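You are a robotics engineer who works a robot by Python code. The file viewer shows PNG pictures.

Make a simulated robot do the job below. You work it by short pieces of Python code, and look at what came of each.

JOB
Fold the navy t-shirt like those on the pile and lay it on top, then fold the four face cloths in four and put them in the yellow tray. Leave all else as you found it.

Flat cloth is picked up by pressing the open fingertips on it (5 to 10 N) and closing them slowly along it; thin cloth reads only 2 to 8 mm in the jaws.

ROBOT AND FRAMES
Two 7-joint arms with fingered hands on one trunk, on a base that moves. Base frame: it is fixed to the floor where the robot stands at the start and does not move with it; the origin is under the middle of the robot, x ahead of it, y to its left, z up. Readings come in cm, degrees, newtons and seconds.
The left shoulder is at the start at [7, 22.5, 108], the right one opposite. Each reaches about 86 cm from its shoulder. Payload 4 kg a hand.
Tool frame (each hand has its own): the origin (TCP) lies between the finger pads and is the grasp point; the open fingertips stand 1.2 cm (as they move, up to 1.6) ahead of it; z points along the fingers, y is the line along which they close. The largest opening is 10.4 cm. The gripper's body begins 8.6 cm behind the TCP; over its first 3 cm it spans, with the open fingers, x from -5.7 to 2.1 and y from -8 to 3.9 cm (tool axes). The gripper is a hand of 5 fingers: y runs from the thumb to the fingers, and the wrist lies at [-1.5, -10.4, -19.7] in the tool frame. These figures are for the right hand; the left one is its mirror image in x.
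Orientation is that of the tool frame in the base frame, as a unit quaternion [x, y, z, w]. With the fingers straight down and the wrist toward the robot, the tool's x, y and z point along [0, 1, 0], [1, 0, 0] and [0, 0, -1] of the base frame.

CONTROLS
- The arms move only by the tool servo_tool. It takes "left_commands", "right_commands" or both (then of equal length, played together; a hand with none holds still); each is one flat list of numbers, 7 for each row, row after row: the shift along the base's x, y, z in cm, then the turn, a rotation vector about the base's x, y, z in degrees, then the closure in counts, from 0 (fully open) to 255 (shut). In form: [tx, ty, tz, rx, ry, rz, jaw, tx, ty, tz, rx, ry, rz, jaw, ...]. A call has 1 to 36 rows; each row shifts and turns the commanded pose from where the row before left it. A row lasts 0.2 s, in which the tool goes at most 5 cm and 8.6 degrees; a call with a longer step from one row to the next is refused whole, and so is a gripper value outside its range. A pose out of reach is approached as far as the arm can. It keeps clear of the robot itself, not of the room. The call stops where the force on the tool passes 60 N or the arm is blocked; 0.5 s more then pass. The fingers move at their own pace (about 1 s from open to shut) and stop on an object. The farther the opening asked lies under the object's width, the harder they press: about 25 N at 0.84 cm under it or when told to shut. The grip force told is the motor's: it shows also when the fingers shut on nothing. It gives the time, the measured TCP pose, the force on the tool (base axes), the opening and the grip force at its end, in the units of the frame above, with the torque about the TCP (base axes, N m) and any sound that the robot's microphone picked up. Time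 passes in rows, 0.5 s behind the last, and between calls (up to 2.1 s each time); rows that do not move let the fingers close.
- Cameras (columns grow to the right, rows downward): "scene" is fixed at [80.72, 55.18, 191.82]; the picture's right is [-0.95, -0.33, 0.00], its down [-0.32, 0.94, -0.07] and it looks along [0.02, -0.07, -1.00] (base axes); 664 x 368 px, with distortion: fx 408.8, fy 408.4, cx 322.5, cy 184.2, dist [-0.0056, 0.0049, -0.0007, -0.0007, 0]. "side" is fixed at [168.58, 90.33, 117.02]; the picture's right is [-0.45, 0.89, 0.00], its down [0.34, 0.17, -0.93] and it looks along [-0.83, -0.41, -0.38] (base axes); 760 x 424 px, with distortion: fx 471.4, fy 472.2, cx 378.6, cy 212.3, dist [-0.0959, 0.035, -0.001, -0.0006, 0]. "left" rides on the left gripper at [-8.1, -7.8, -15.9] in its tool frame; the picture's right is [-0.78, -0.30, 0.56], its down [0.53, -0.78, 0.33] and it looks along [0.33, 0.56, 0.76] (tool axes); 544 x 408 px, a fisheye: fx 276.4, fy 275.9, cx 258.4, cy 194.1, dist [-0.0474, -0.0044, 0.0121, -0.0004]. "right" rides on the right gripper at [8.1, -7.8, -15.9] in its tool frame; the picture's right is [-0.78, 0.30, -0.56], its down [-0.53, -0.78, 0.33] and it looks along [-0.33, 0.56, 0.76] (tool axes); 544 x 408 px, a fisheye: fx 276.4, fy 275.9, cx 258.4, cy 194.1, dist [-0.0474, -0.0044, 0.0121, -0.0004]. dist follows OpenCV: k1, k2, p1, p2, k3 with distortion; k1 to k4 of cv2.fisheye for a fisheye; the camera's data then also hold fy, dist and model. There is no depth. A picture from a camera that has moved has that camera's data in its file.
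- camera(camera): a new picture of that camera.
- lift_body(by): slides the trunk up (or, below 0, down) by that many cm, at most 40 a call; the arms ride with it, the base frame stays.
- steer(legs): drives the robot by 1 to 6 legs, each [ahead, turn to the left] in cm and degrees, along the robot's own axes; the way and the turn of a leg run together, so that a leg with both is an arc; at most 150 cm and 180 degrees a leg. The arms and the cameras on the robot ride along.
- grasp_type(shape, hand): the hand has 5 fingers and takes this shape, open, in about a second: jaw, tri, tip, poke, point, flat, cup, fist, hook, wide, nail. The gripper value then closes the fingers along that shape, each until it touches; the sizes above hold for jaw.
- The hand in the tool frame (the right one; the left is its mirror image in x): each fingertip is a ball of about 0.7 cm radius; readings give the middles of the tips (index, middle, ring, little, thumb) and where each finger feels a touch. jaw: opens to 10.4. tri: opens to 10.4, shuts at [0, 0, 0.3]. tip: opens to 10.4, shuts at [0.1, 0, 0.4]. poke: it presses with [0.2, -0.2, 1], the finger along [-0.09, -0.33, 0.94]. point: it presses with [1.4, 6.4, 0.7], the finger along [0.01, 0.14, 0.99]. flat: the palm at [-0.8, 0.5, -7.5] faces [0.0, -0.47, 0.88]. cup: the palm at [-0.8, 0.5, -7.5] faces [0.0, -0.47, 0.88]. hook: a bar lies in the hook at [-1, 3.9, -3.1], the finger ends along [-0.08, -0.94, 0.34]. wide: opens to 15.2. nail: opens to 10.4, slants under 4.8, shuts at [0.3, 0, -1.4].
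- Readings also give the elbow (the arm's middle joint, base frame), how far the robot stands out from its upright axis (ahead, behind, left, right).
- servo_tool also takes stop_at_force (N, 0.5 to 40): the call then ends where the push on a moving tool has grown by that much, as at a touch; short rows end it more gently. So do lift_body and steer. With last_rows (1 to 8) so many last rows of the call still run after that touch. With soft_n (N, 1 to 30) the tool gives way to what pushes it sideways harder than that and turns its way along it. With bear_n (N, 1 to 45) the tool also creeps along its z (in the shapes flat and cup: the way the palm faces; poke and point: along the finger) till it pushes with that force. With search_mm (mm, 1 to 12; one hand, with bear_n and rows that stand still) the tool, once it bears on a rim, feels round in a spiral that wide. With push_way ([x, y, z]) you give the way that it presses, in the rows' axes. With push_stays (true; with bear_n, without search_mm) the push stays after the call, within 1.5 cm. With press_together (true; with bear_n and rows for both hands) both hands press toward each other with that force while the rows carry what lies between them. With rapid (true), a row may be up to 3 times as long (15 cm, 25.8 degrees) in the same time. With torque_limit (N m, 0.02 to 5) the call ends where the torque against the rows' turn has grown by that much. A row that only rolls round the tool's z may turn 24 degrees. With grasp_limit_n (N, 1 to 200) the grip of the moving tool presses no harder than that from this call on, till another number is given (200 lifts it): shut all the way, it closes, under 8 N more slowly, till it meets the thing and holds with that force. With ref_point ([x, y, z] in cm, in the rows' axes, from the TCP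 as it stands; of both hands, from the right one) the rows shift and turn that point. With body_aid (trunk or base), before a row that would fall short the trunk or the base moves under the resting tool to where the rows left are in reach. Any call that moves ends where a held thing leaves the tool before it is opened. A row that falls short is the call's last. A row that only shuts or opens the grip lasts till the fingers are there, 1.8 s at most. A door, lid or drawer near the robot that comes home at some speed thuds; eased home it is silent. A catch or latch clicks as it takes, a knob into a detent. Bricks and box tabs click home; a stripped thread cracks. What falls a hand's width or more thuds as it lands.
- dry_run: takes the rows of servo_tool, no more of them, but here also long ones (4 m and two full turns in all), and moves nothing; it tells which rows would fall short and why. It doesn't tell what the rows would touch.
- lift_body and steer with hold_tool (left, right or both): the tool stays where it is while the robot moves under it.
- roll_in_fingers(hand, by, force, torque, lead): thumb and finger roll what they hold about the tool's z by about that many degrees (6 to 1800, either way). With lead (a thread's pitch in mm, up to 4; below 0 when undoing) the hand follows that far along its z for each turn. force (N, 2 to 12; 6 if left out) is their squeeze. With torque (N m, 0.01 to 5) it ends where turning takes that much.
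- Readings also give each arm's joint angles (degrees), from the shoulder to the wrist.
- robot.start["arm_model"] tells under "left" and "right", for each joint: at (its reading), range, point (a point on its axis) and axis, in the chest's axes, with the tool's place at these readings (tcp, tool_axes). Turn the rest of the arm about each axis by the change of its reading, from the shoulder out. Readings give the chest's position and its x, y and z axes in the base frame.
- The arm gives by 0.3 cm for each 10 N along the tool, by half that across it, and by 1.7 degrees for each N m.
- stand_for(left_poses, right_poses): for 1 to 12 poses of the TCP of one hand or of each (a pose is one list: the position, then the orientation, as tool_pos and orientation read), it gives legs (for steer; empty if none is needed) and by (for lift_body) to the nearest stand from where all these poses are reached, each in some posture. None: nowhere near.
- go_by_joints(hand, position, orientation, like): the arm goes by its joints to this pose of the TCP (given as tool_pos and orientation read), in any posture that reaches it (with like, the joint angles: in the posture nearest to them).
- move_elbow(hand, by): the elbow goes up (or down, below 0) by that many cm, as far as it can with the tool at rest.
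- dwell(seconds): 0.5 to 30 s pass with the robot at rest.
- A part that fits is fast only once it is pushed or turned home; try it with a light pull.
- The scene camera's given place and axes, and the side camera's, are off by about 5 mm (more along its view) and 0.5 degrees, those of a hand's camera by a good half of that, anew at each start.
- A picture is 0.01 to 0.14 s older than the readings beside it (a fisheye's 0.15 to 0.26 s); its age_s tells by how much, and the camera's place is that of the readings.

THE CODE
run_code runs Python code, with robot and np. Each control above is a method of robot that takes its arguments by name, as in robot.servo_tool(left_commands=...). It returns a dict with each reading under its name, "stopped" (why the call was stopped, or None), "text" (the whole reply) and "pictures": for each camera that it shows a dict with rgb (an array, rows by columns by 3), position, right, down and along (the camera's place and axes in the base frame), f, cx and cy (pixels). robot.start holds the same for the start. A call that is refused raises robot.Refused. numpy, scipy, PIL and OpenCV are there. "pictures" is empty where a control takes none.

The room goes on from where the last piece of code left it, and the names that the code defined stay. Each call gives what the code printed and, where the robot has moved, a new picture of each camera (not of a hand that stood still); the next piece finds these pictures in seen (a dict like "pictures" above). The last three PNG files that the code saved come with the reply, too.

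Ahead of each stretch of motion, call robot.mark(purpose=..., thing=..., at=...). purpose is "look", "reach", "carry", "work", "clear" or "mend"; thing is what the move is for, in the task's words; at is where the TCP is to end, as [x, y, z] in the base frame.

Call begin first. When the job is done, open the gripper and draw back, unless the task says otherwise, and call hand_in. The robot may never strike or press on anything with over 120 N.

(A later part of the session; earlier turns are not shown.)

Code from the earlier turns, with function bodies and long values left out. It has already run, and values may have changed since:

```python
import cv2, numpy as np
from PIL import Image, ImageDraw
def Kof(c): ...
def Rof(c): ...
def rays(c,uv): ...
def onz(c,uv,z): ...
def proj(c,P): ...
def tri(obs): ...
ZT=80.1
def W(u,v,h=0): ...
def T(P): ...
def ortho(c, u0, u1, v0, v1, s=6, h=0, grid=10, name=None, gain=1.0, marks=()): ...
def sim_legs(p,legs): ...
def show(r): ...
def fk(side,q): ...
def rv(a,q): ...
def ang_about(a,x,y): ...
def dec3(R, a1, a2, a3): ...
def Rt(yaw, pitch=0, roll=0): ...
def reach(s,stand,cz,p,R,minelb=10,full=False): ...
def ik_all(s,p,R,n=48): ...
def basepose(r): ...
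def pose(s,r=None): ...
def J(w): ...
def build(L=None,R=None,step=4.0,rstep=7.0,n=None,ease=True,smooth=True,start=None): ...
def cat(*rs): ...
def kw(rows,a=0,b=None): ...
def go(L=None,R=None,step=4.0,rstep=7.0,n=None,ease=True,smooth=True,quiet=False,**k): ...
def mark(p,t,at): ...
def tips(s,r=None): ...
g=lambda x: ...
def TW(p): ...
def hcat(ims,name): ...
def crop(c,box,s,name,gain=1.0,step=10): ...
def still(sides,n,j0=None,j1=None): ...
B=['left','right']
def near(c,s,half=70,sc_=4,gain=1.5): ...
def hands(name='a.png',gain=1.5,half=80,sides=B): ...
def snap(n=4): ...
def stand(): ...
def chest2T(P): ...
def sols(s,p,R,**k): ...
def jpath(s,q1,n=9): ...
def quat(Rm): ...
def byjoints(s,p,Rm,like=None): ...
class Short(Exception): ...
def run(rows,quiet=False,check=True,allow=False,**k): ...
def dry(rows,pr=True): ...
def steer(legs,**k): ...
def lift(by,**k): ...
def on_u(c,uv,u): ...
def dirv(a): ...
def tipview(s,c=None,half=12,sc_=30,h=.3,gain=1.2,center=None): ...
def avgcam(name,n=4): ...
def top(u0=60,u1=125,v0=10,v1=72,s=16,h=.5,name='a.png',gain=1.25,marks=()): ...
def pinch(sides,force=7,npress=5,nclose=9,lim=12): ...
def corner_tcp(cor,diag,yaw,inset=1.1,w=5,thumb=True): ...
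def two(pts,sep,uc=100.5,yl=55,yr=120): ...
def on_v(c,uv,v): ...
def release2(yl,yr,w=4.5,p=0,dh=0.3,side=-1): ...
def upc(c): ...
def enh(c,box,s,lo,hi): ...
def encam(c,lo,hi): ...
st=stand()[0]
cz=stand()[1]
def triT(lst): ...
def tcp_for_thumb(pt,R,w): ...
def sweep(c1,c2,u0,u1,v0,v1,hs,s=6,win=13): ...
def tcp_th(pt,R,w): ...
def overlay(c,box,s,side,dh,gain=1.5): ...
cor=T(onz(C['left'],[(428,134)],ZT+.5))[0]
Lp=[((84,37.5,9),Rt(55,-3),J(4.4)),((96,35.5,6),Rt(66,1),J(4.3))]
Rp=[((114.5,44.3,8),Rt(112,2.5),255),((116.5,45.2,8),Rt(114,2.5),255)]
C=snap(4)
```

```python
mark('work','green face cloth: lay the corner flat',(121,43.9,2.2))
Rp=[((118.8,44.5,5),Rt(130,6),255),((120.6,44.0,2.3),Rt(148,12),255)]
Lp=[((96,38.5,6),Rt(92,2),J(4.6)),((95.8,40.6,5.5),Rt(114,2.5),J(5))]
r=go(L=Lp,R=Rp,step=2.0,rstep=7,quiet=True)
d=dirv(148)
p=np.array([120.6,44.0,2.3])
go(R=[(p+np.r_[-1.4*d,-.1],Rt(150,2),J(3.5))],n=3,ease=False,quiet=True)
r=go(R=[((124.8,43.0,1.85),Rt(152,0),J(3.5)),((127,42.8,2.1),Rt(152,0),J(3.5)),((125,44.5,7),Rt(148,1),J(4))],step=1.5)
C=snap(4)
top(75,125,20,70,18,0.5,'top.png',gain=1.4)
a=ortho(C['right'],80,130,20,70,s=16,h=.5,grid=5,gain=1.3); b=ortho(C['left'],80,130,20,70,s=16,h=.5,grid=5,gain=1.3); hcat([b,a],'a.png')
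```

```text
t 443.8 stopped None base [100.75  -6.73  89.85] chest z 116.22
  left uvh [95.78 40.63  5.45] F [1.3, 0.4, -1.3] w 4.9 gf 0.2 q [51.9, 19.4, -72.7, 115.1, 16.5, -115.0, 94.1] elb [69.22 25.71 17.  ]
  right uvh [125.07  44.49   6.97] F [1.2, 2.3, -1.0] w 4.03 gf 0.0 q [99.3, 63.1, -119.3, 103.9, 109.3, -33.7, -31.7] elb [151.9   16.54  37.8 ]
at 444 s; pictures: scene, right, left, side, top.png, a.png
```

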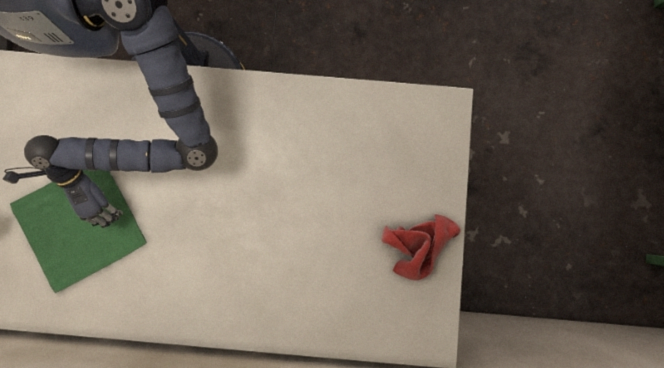

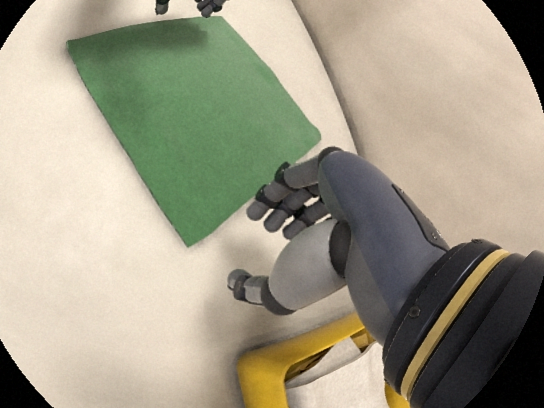

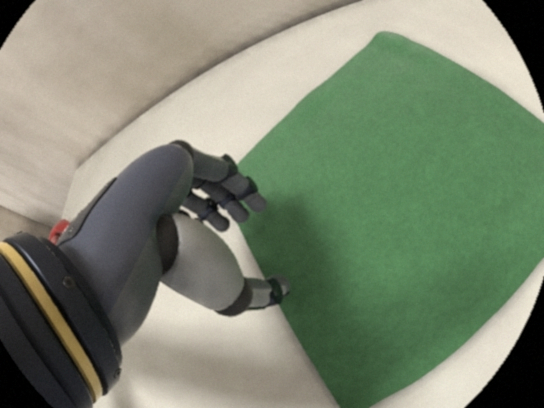

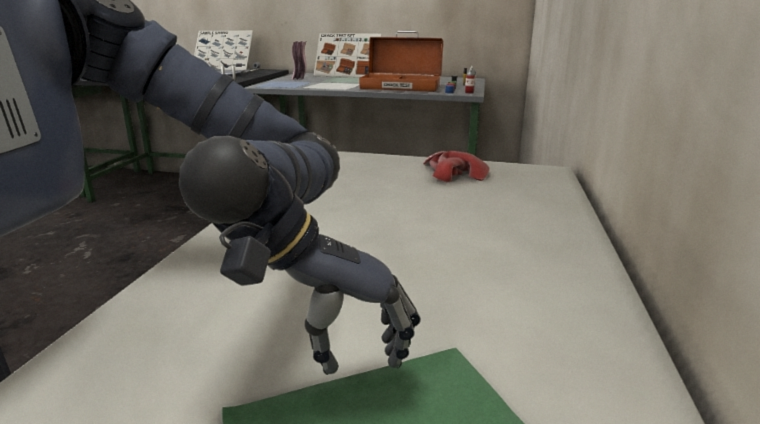

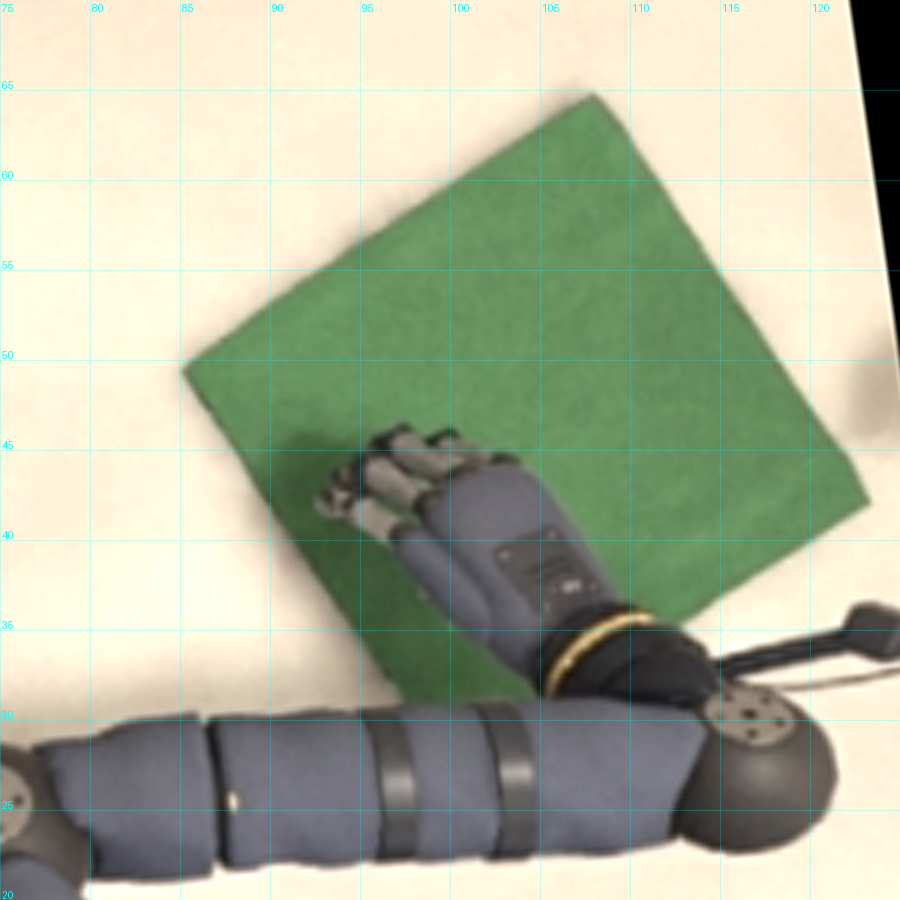

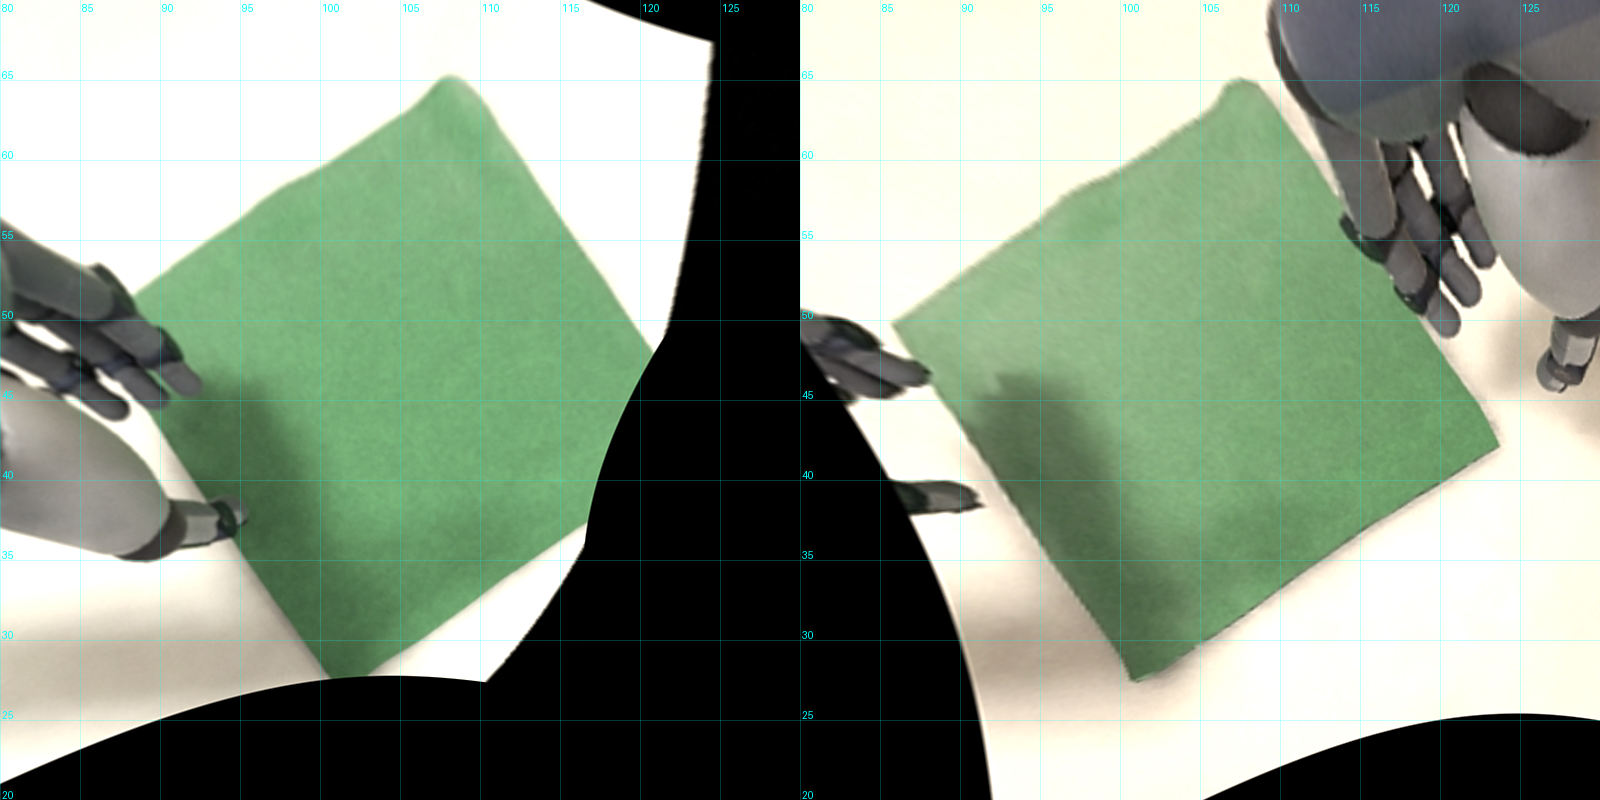

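```python
cs4=np.array([(101.1,27.0),(123.5,42.1),(108.3,64.7),(85.5,49.6)]); cen=cs4.mean(0); ang=33.8
def pair(c,ang,h,pitch,sep=19,dy=13,jaw=255):
    e=dirv(ang); c=np.array(c)
    return ((*(c-sep/2*e),h),Rt(ang+90-dy,pitch),jaw),((*(c+sep/2*e),h),Rt(ang+90+dy,pitch),jaw)
def pairs(lst,**k):
    o=[pair(*a,**k) for a in lst]; return dict(L=[a for a,b in o],R=[b for a,b in o])
k=pairs([(cen,ang,5,2.5),(cen,ang,1.8,2.5)],jaw=J(5))
print(k['L'][1][0],k['R'][1][0],reach('left',st,cz,*k['L'][1][:2]),reach('right',st,cz,*k['R'][1][:2]))
mark('reach','green face cloth: midline',k['R'][1][0])
k['R'].insert(0,((118,48.5,7),Rt(142,2),J(4.6))); k['L'].insert(0,((96.2,40.6,5.4),Rt(112,2.5),J(5)))
r=go(**k,step=2.6)
C=snap(3)
a=ortho(C['right'],80,130,20,70,s=16,h=.5,grid=5,gain=1.3,marks=[t[:2] for t in tips('right')]); b=ortho(C['left'],80,130,20,70,s=16,h=.5,grid=5,gain=1.3,marks=[t[:2] for t in tips('left')]); hcat([b,a],'a.png')
```

```text
(np.float64(96.70564754189388), np.float64(40.5651916527471), 1.8) (np.float64(112.4943524581061), np.float64(51.1348083472529), 1.8) 27 50
t 446.0 stopped None base [100.72  -6.71  89.85] chest z 116.13
  left uvh [96.71 40.58  1.85] F [1.8, 0.1, -1.0] w 4.9 gf 0.1 q [49.9, 19.8, -76.3, 112.5, 14.0, -108.6, 94.3] elb [69.02 24.93 16.  ]
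  right uvh [112.45  51.16   1.77] F [1.6, 0.8, -0.9] w 4.94 gf 0.1 q [94.3, 37.5, -123.6, 93.3, 79.2, -20.3, 18.0] elb [142.06  27.39  37.  ]
at 446 s; pictures: scene, right, left, side, a.png
```

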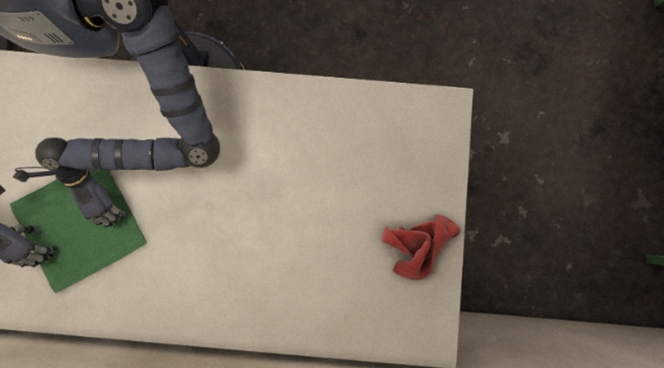

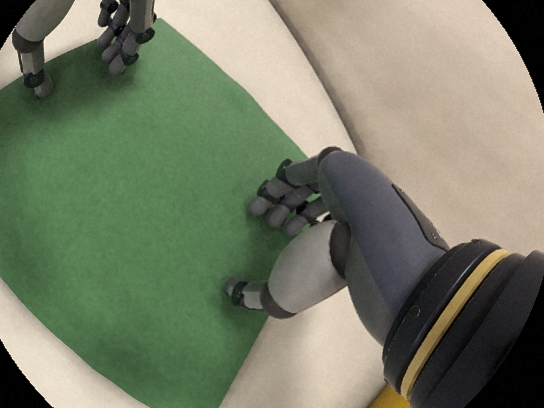

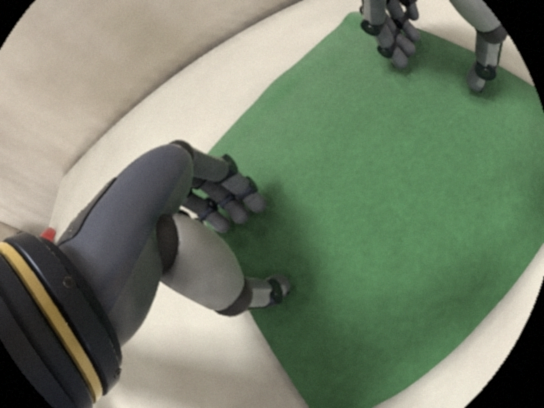

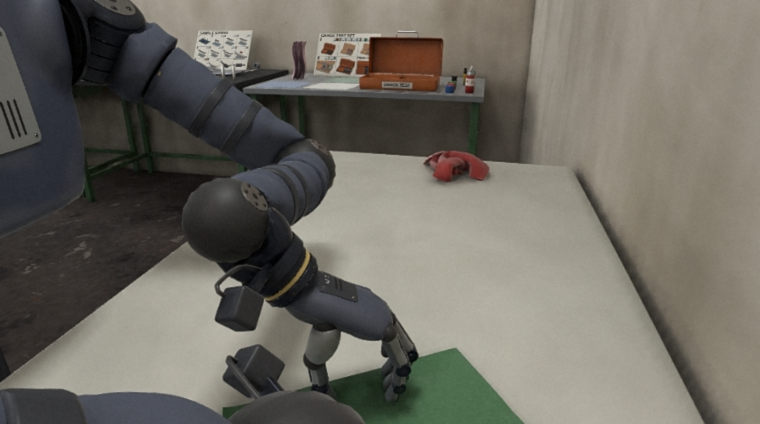

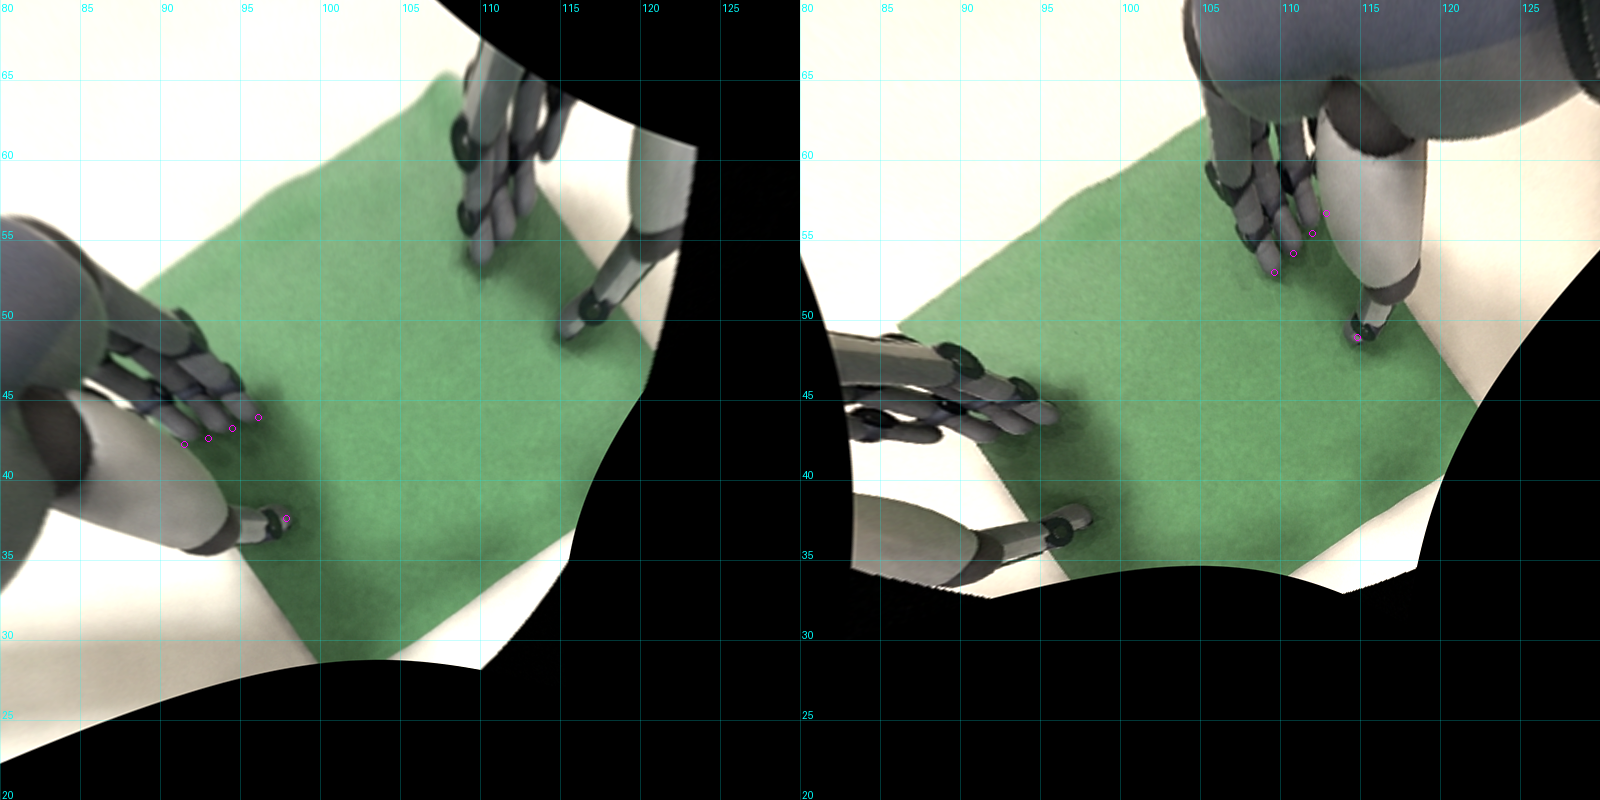

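```python
mark('work','green face cloth: pinch the midline and lift to fold in half',(110,42,15))
r=pinch(B,force=8,npress=5,nclose=9)
h0=(pose('left')[0][2]+pose('right')[0][2])/2
go(**pairs([(cen,ang,h0+2.2,2.5)],sep=18.6,dy=14),n=3,ease=False,quiet=True)
k=pairs([((104,45),28,9,2.5),((102.5,42.5),18,14.5,1),((101.5,41),12,15,0)],sep=18.6,dy=14)
r=go(**k,step=2.4,rstep=4)
C=snap(4)
hcat([Image.fromarray(C['left']['rgb']),Image.fromarray(C['right']['rgb'])],'a.png')
crop(C['side'],(250,150,560,424),3,'b.png',gain=1.4)
```

```text
t 451.6 stopped None base [100.7   -6.9   89.85] chest z 116.14
  left uvh [96.76 40.72  1.16] F [2.4, 3.3, 8.8] w 1.39 gf 12.1 q [49.1, 19.7, -76.8, 111.5, 12.4, -107.4, 94.4] elb [69.05 24.61 15.6 ]
  right uvh [112.1   51.23   1.11] F [-0.6, -1.1, 8.9] w 1.56 gf 12.0 q [92.8, 37.1, -123.1, 92.3, 77.6, -19.2, 18.6] elb [141.89  27.53  36.3 ]
t 455.0 stopped None base [100.74  -6.72  89.85] chest z 116.03
  left uvh [92.44 39.05 14.95] F [2.2, 0.4, 0.8] w 1.1 gf 11.8 q [65.9, 34.5, -67.2, 129.3, 42.0, -103.4, 76.5] elb [61.15 26.41 25.1 ]
  right uvh [110.62  42.89  14.99] F [0.8, -0.6, -0.5] w 1.01 gf 12.2 q [110.7, 42.9, -116.5, 121.8, 61.7, -51.0, 65.6] elb [144.45  24.2   44.1 ]
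at 457 s; pictures: scene, right, left, side, a.png, b.png
```

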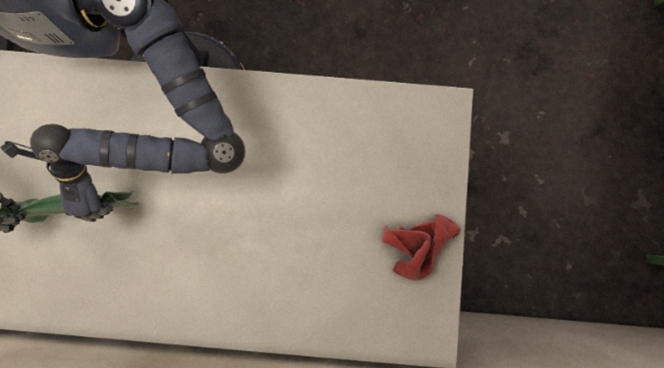

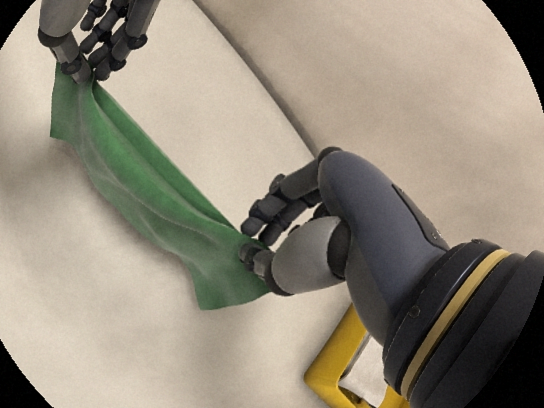

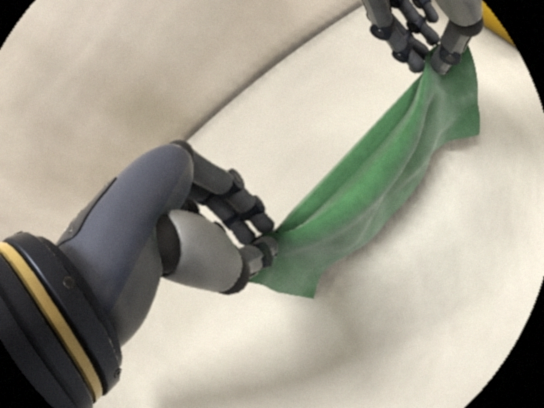

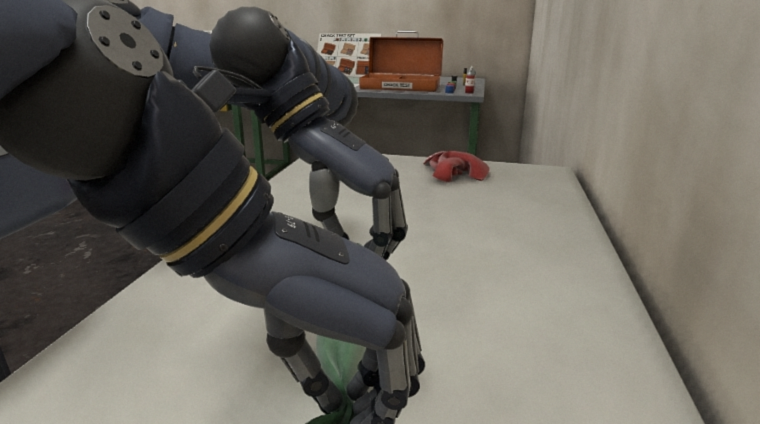

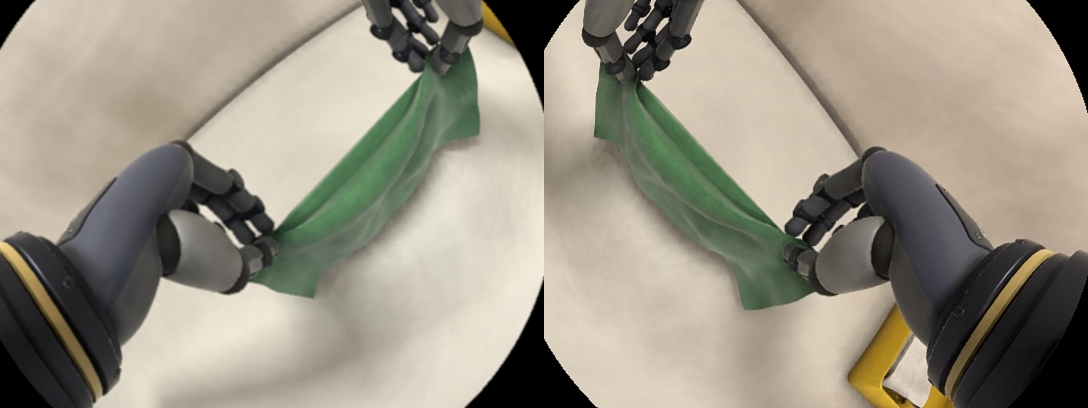

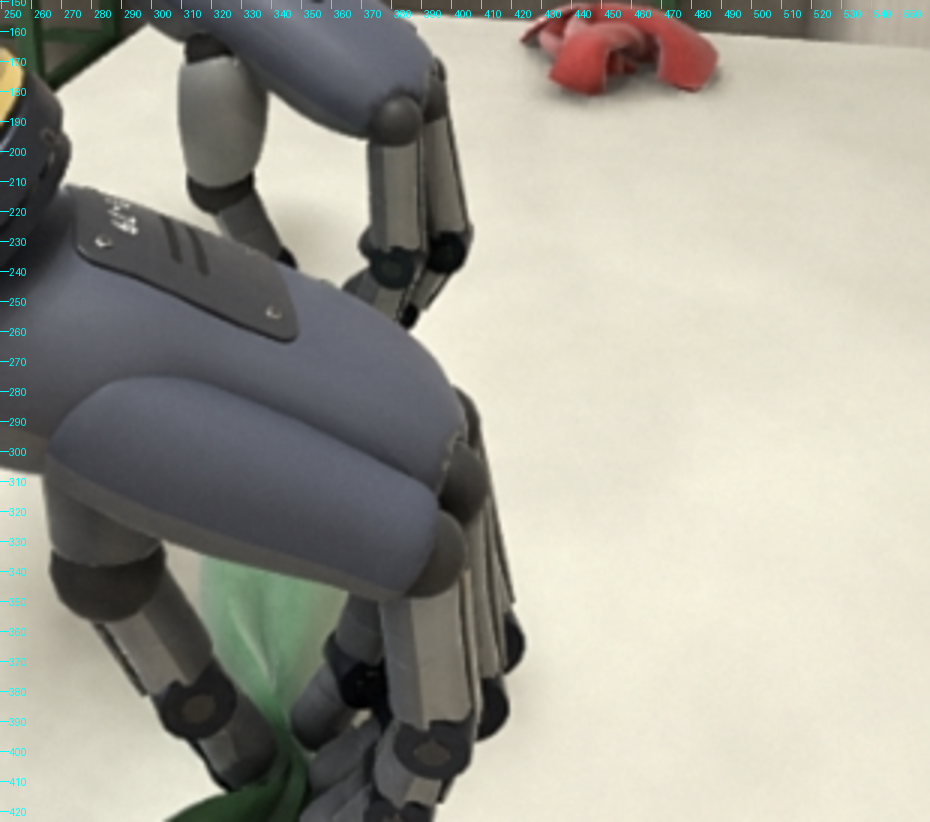

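```python
a=crop(C['left'],(220,170,380,320),5,None,gain=1.6); b=crop(C['right'],(160,170,320,320),5,None,gain=1.6); hcat([a,b],'a.png')
a=crop(C['left'],(380,20,500,170),5,None,gain=1.6); b=crop(C['right'],(30,20,150,170),5,None,gain=1.6); hcat([a,b],'b.png')
crop(C['scene'],(0,170,160,240),8,'c.png',gain=1.5)
print(triT([(C['left'],(314,297)),(C['right'],(51,136))]),triT([(C['left'],(479,134)),(C['right'],(200,309))]))
```

```text
(array([89.9 , 36.12,  3.02]), [0.27, 0.27]) (array([113.8 ,  39.29,   6.25]), [0.18, 0.18])
at 457 s; pictures: a.png, b.png, c.png
```

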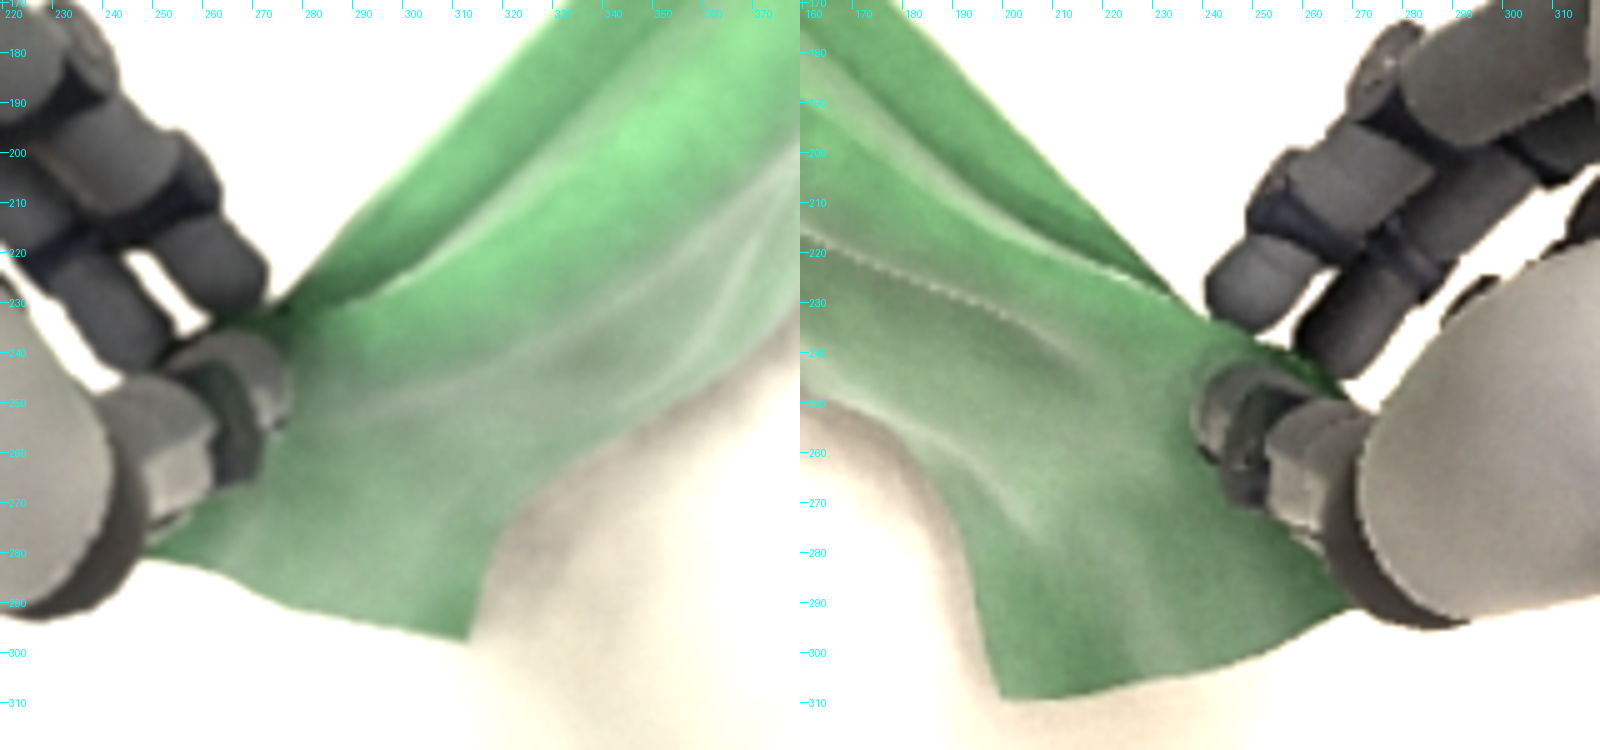

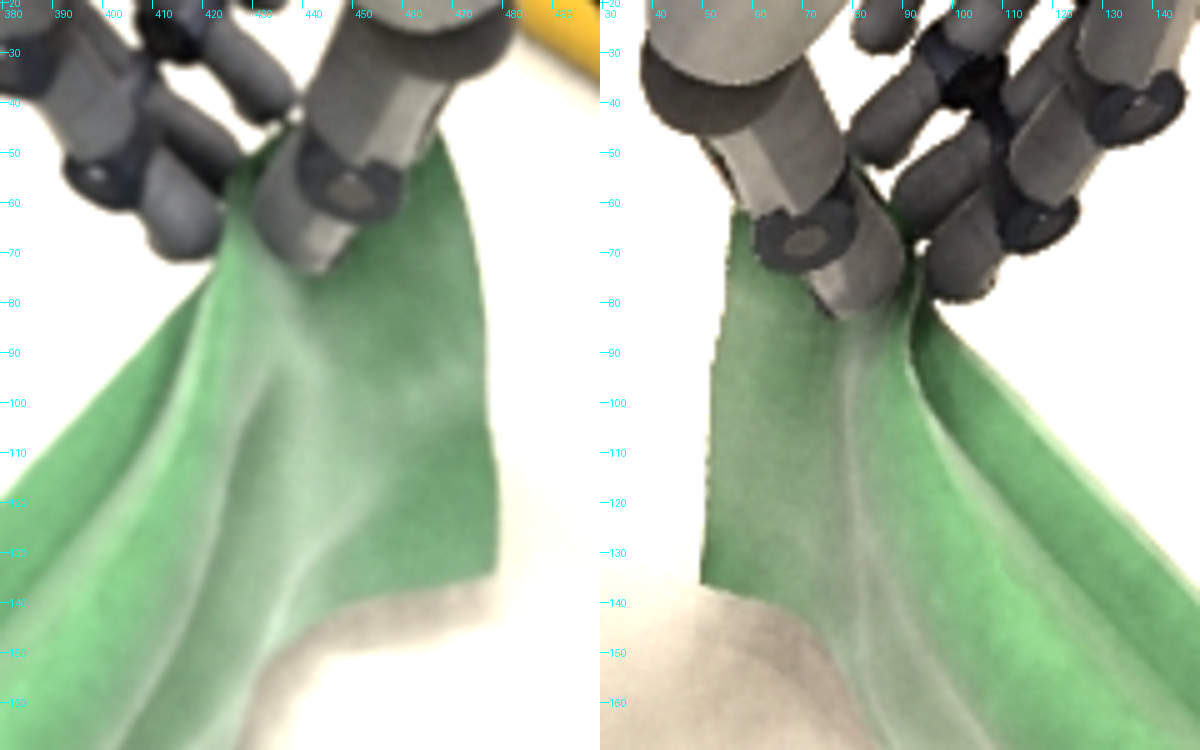

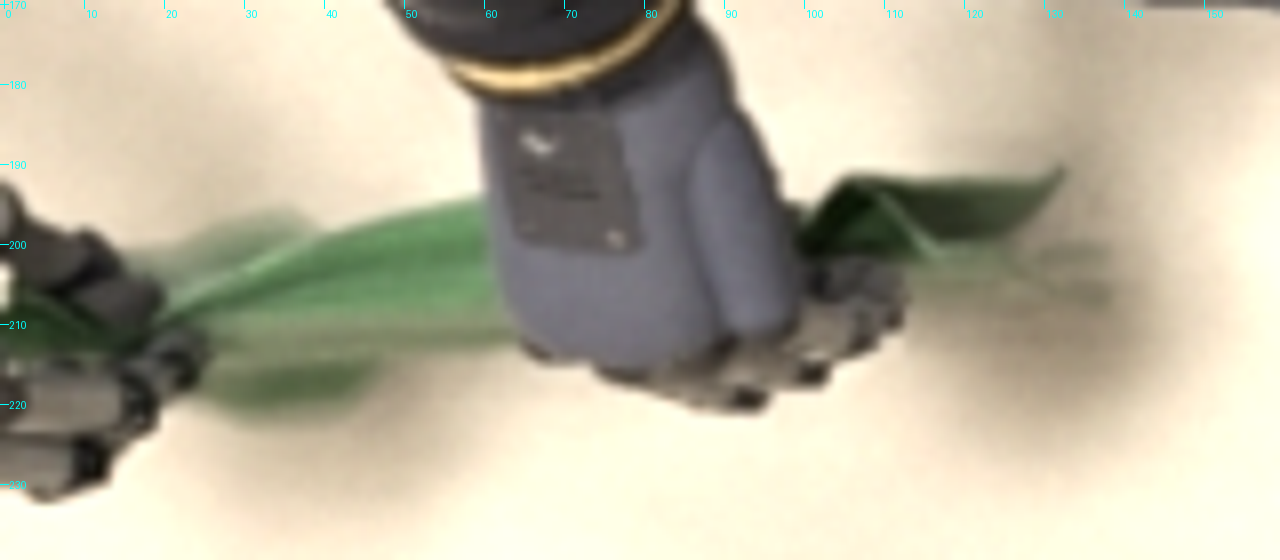

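```python
C=snap(6)
a=crop(C['left'],(230,30,500,320),3,None,gain=1.6); b=crop(C['right'],(30,30,300,320),3,None,gain=1.6); hcat([a,b],'a.png')
crop(C['scene'],(0,170,160,240),8,'c.png',gain=1.5)
crop(C['side'],(240,300,440,424),6,'b.png',gain=2.2)
print(tips('left').round(1),tips('right').round(1))
```

```text
[[93.1 40.2 14.7]
 [91.4 40.2 14.6]
 [89.7 40.  14.9]
 [88.2 40.2 16.2]
 [92.6 38.5 14.9]] [[109.5  43.7  14.5]
 [111.   44.6  14.6]
 [112.8  44.9  15. ]
 [113.9  45.6  16.1]
 [110.8  42.4  14.8]]
at 457 s; pictures: a.png, c.png, b.png
```

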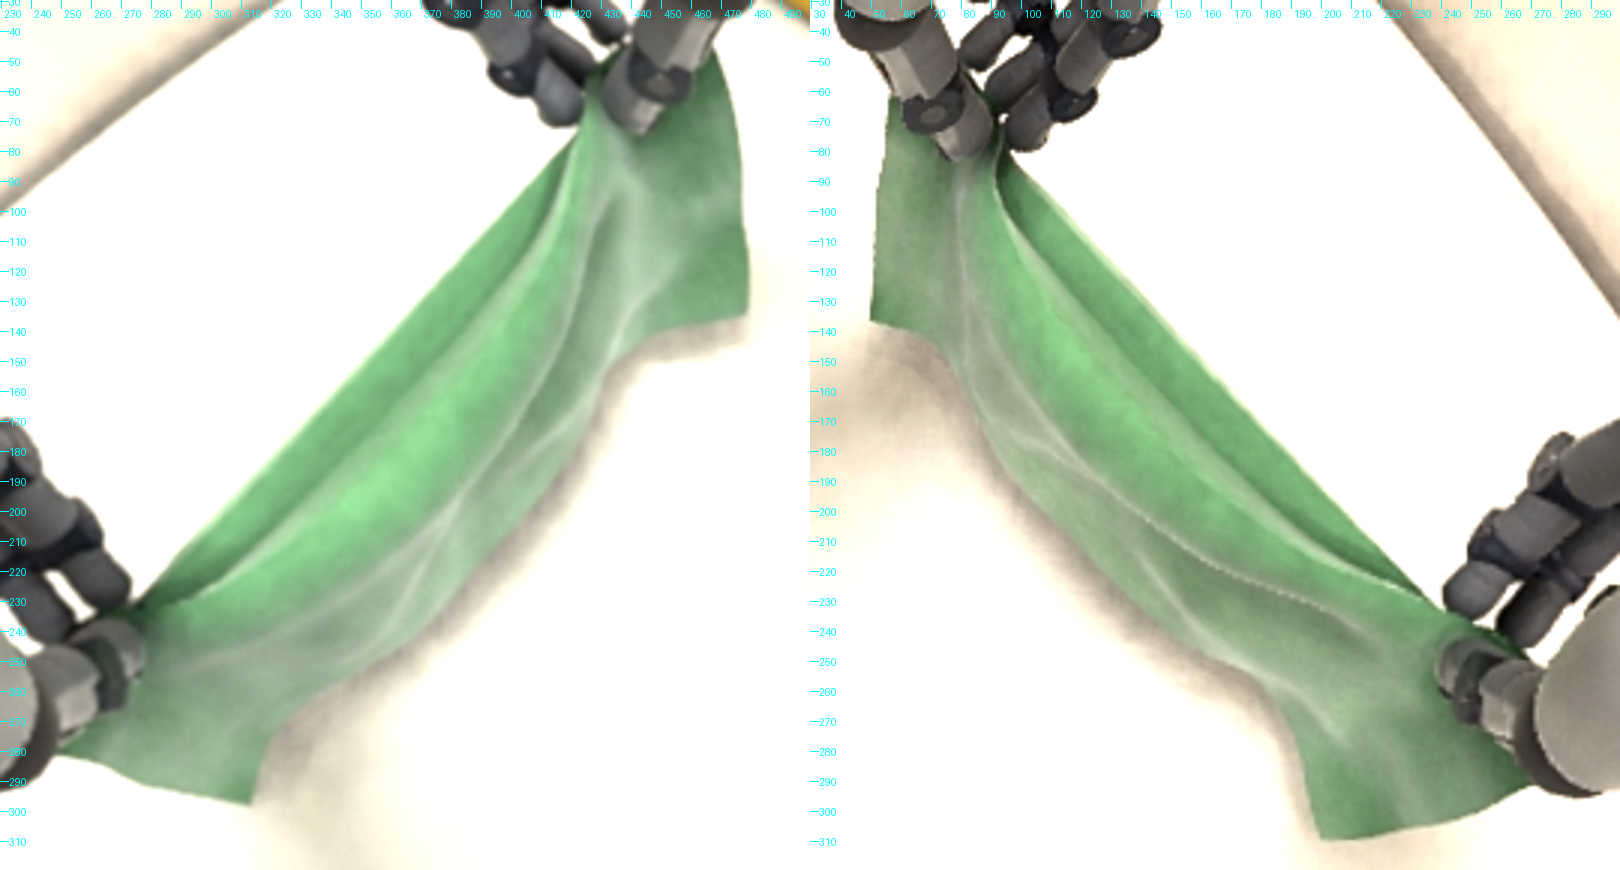

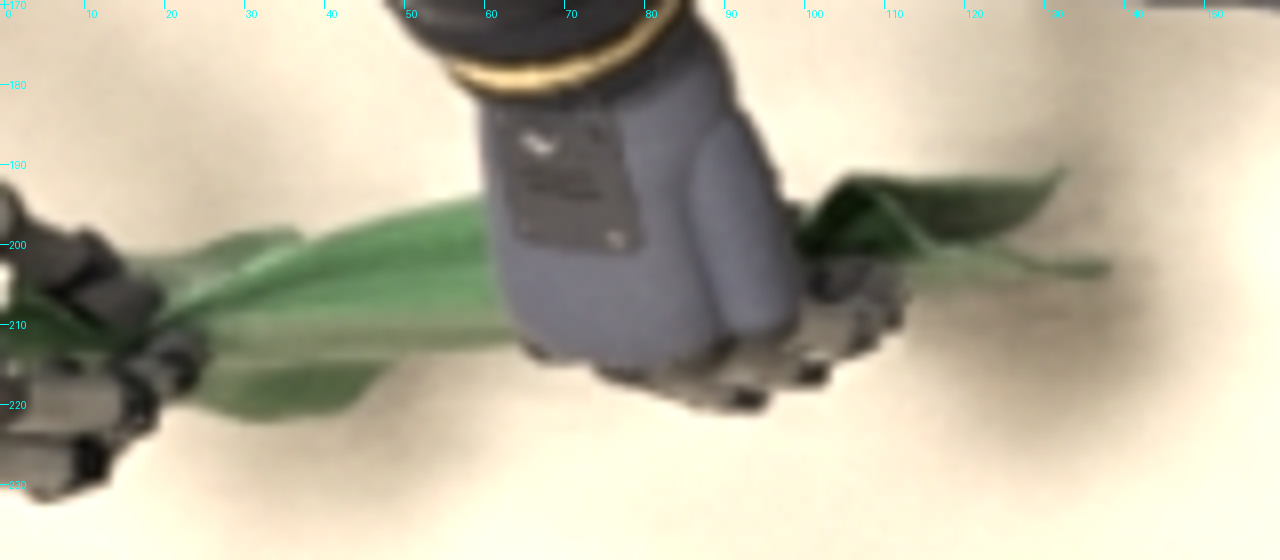

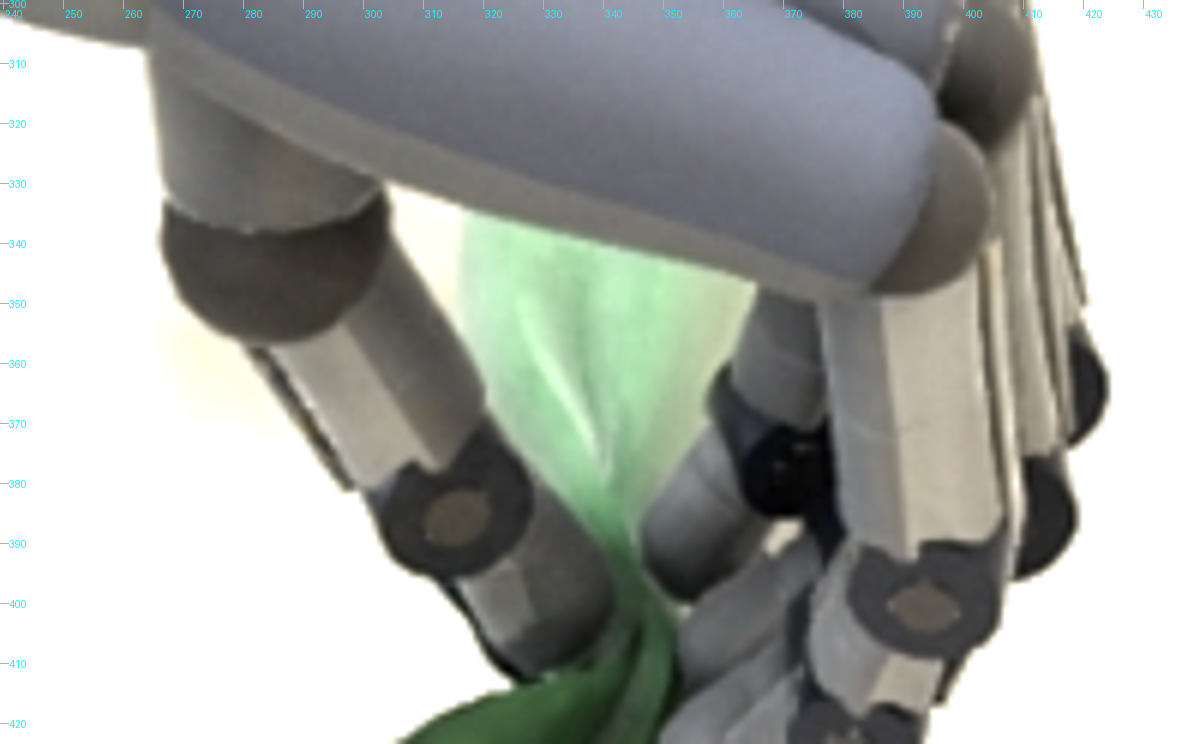

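```python
mark('work','green face cloth: lay the half fold down',(108,56,2.3))
c0=np.array((101.5,41)); nrm=dirv(100)
k=pairs([(c0+3.5*nrm,11,12.8,-2),(c0+7*nrm,10,10,-5),(c0+11*nrm,10,6,-9),(c0+14*nrm,10,2.5,-12)],sep=18.6,dy=14)
r=go(**k,step=2.2,rstep=4)
C=snap(4)
a=ortho(C['right'],78,120,34,64,s=19,h=.8,grid=5,gain=1.4); b=ortho(C['left'],78,120,34,64,s=19,h=.8,grid=5,gain=1.4); hcat([b,a],'a.png')
top(75,125,30,66,18,0.7,'top.png',gain=1.4)
```

```text
t 460.0 stopped None base [100.74  -6.73  89.85] chest z 116.12
  left uvh [89.9  53.17  2.46] F [1.3, -0.1, -0.5] w 1.1 gf 12.4 q [62.2, 28.5, -70.1, 86.6, 46.5, -77.4, 50.5] elb [64.2  27.08 22.7 ]
  right uvh [108.18  56.37   2.49] F [1.9, -0.9, 0.1] w 1.01 gf 12.0 q [92.4, 19.5, -117.1, 73.0, 84.8, -44.4, 35.6] elb [132.69  31.93  36.4 ]
at 460 s; pictures: scene, right, left, side, a.png, top.png
```

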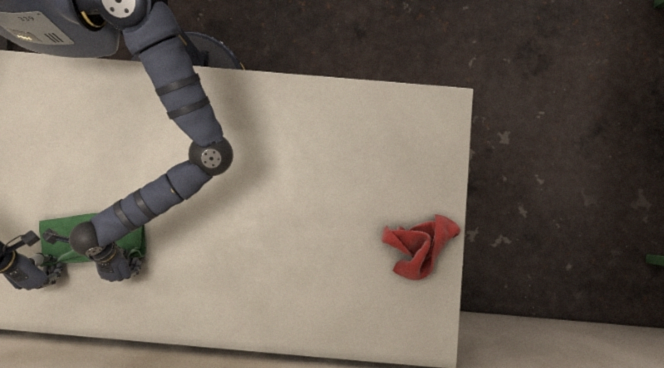

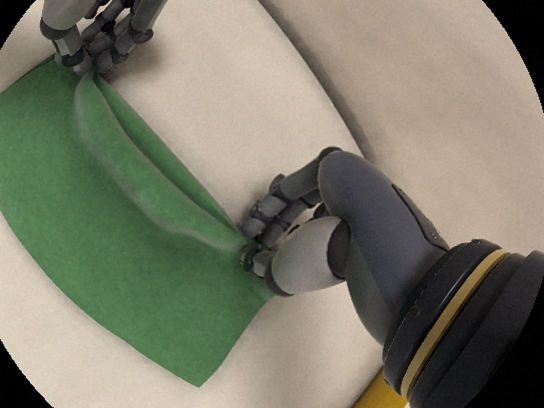

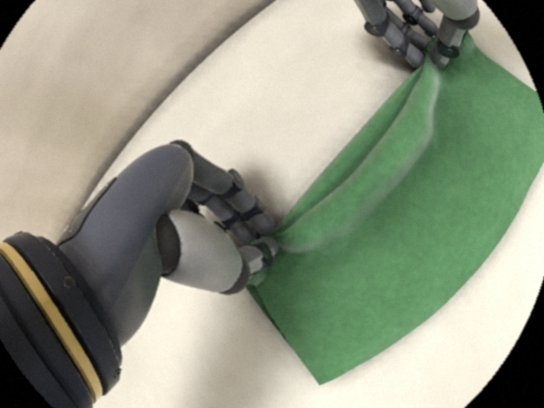

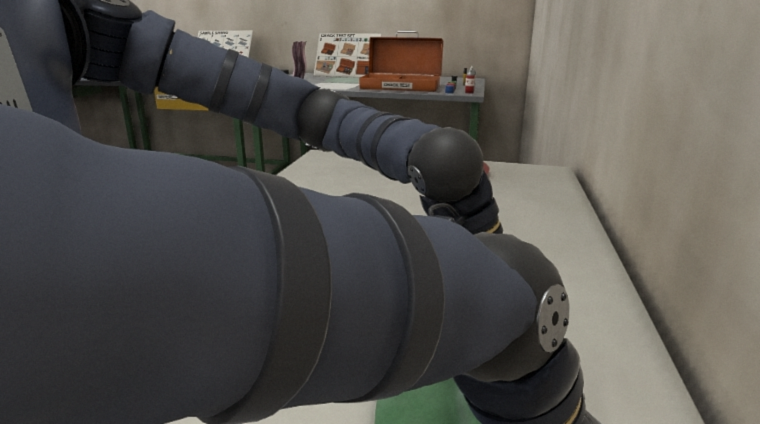

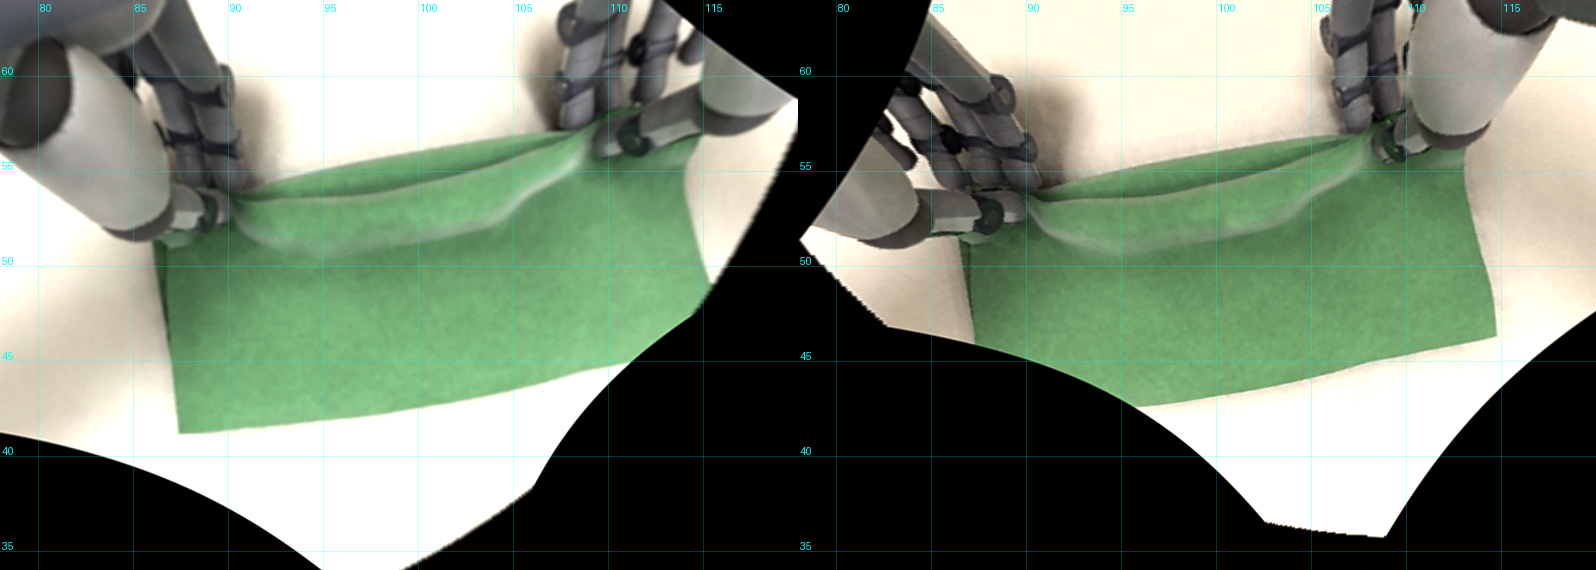

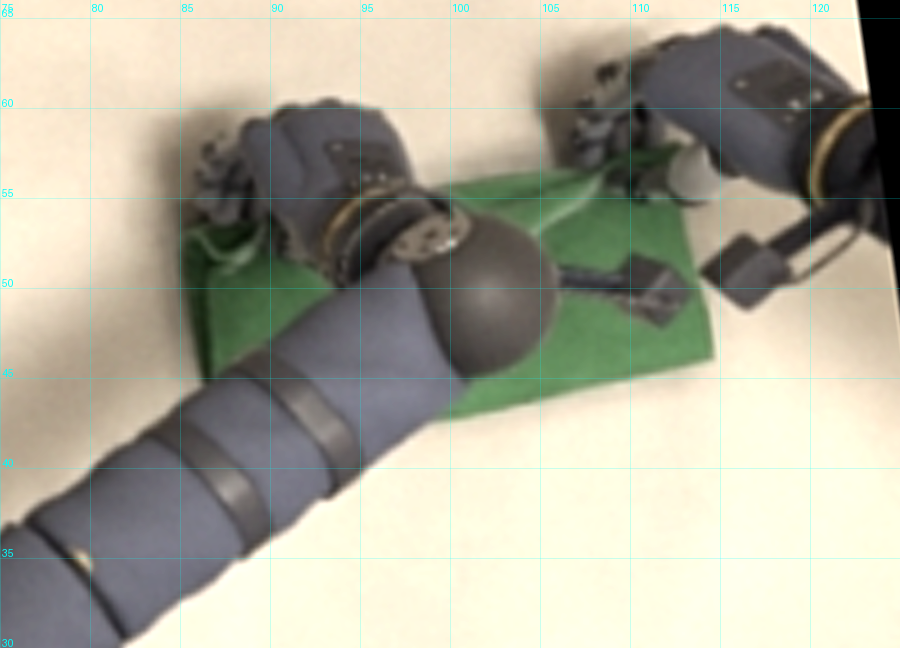

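```python
mark('clear','green face cloth',(108,59,6))
a,b=release2(86,114,w=4.2,p=-5,dh=.3,side=1)
C=snap(4)
a_=ortho(C['right'],78,120,34,64,s=19,h=.8,grid=5,gain=1.4); b_=ortho(C['left'],78,120,34,64,s=19,h=.8,grid=5,gain=1.4); hcat([b_,a_],'a.png')
top(75,125,30,66,18,0.7,'top.png',gain=1.4); print(a,b)
```

```text
[90.   54.62  2.76] [107.59  57.7    2.79]
at 461 s; pictures: scene, right, left, side, a.png, top.png
```

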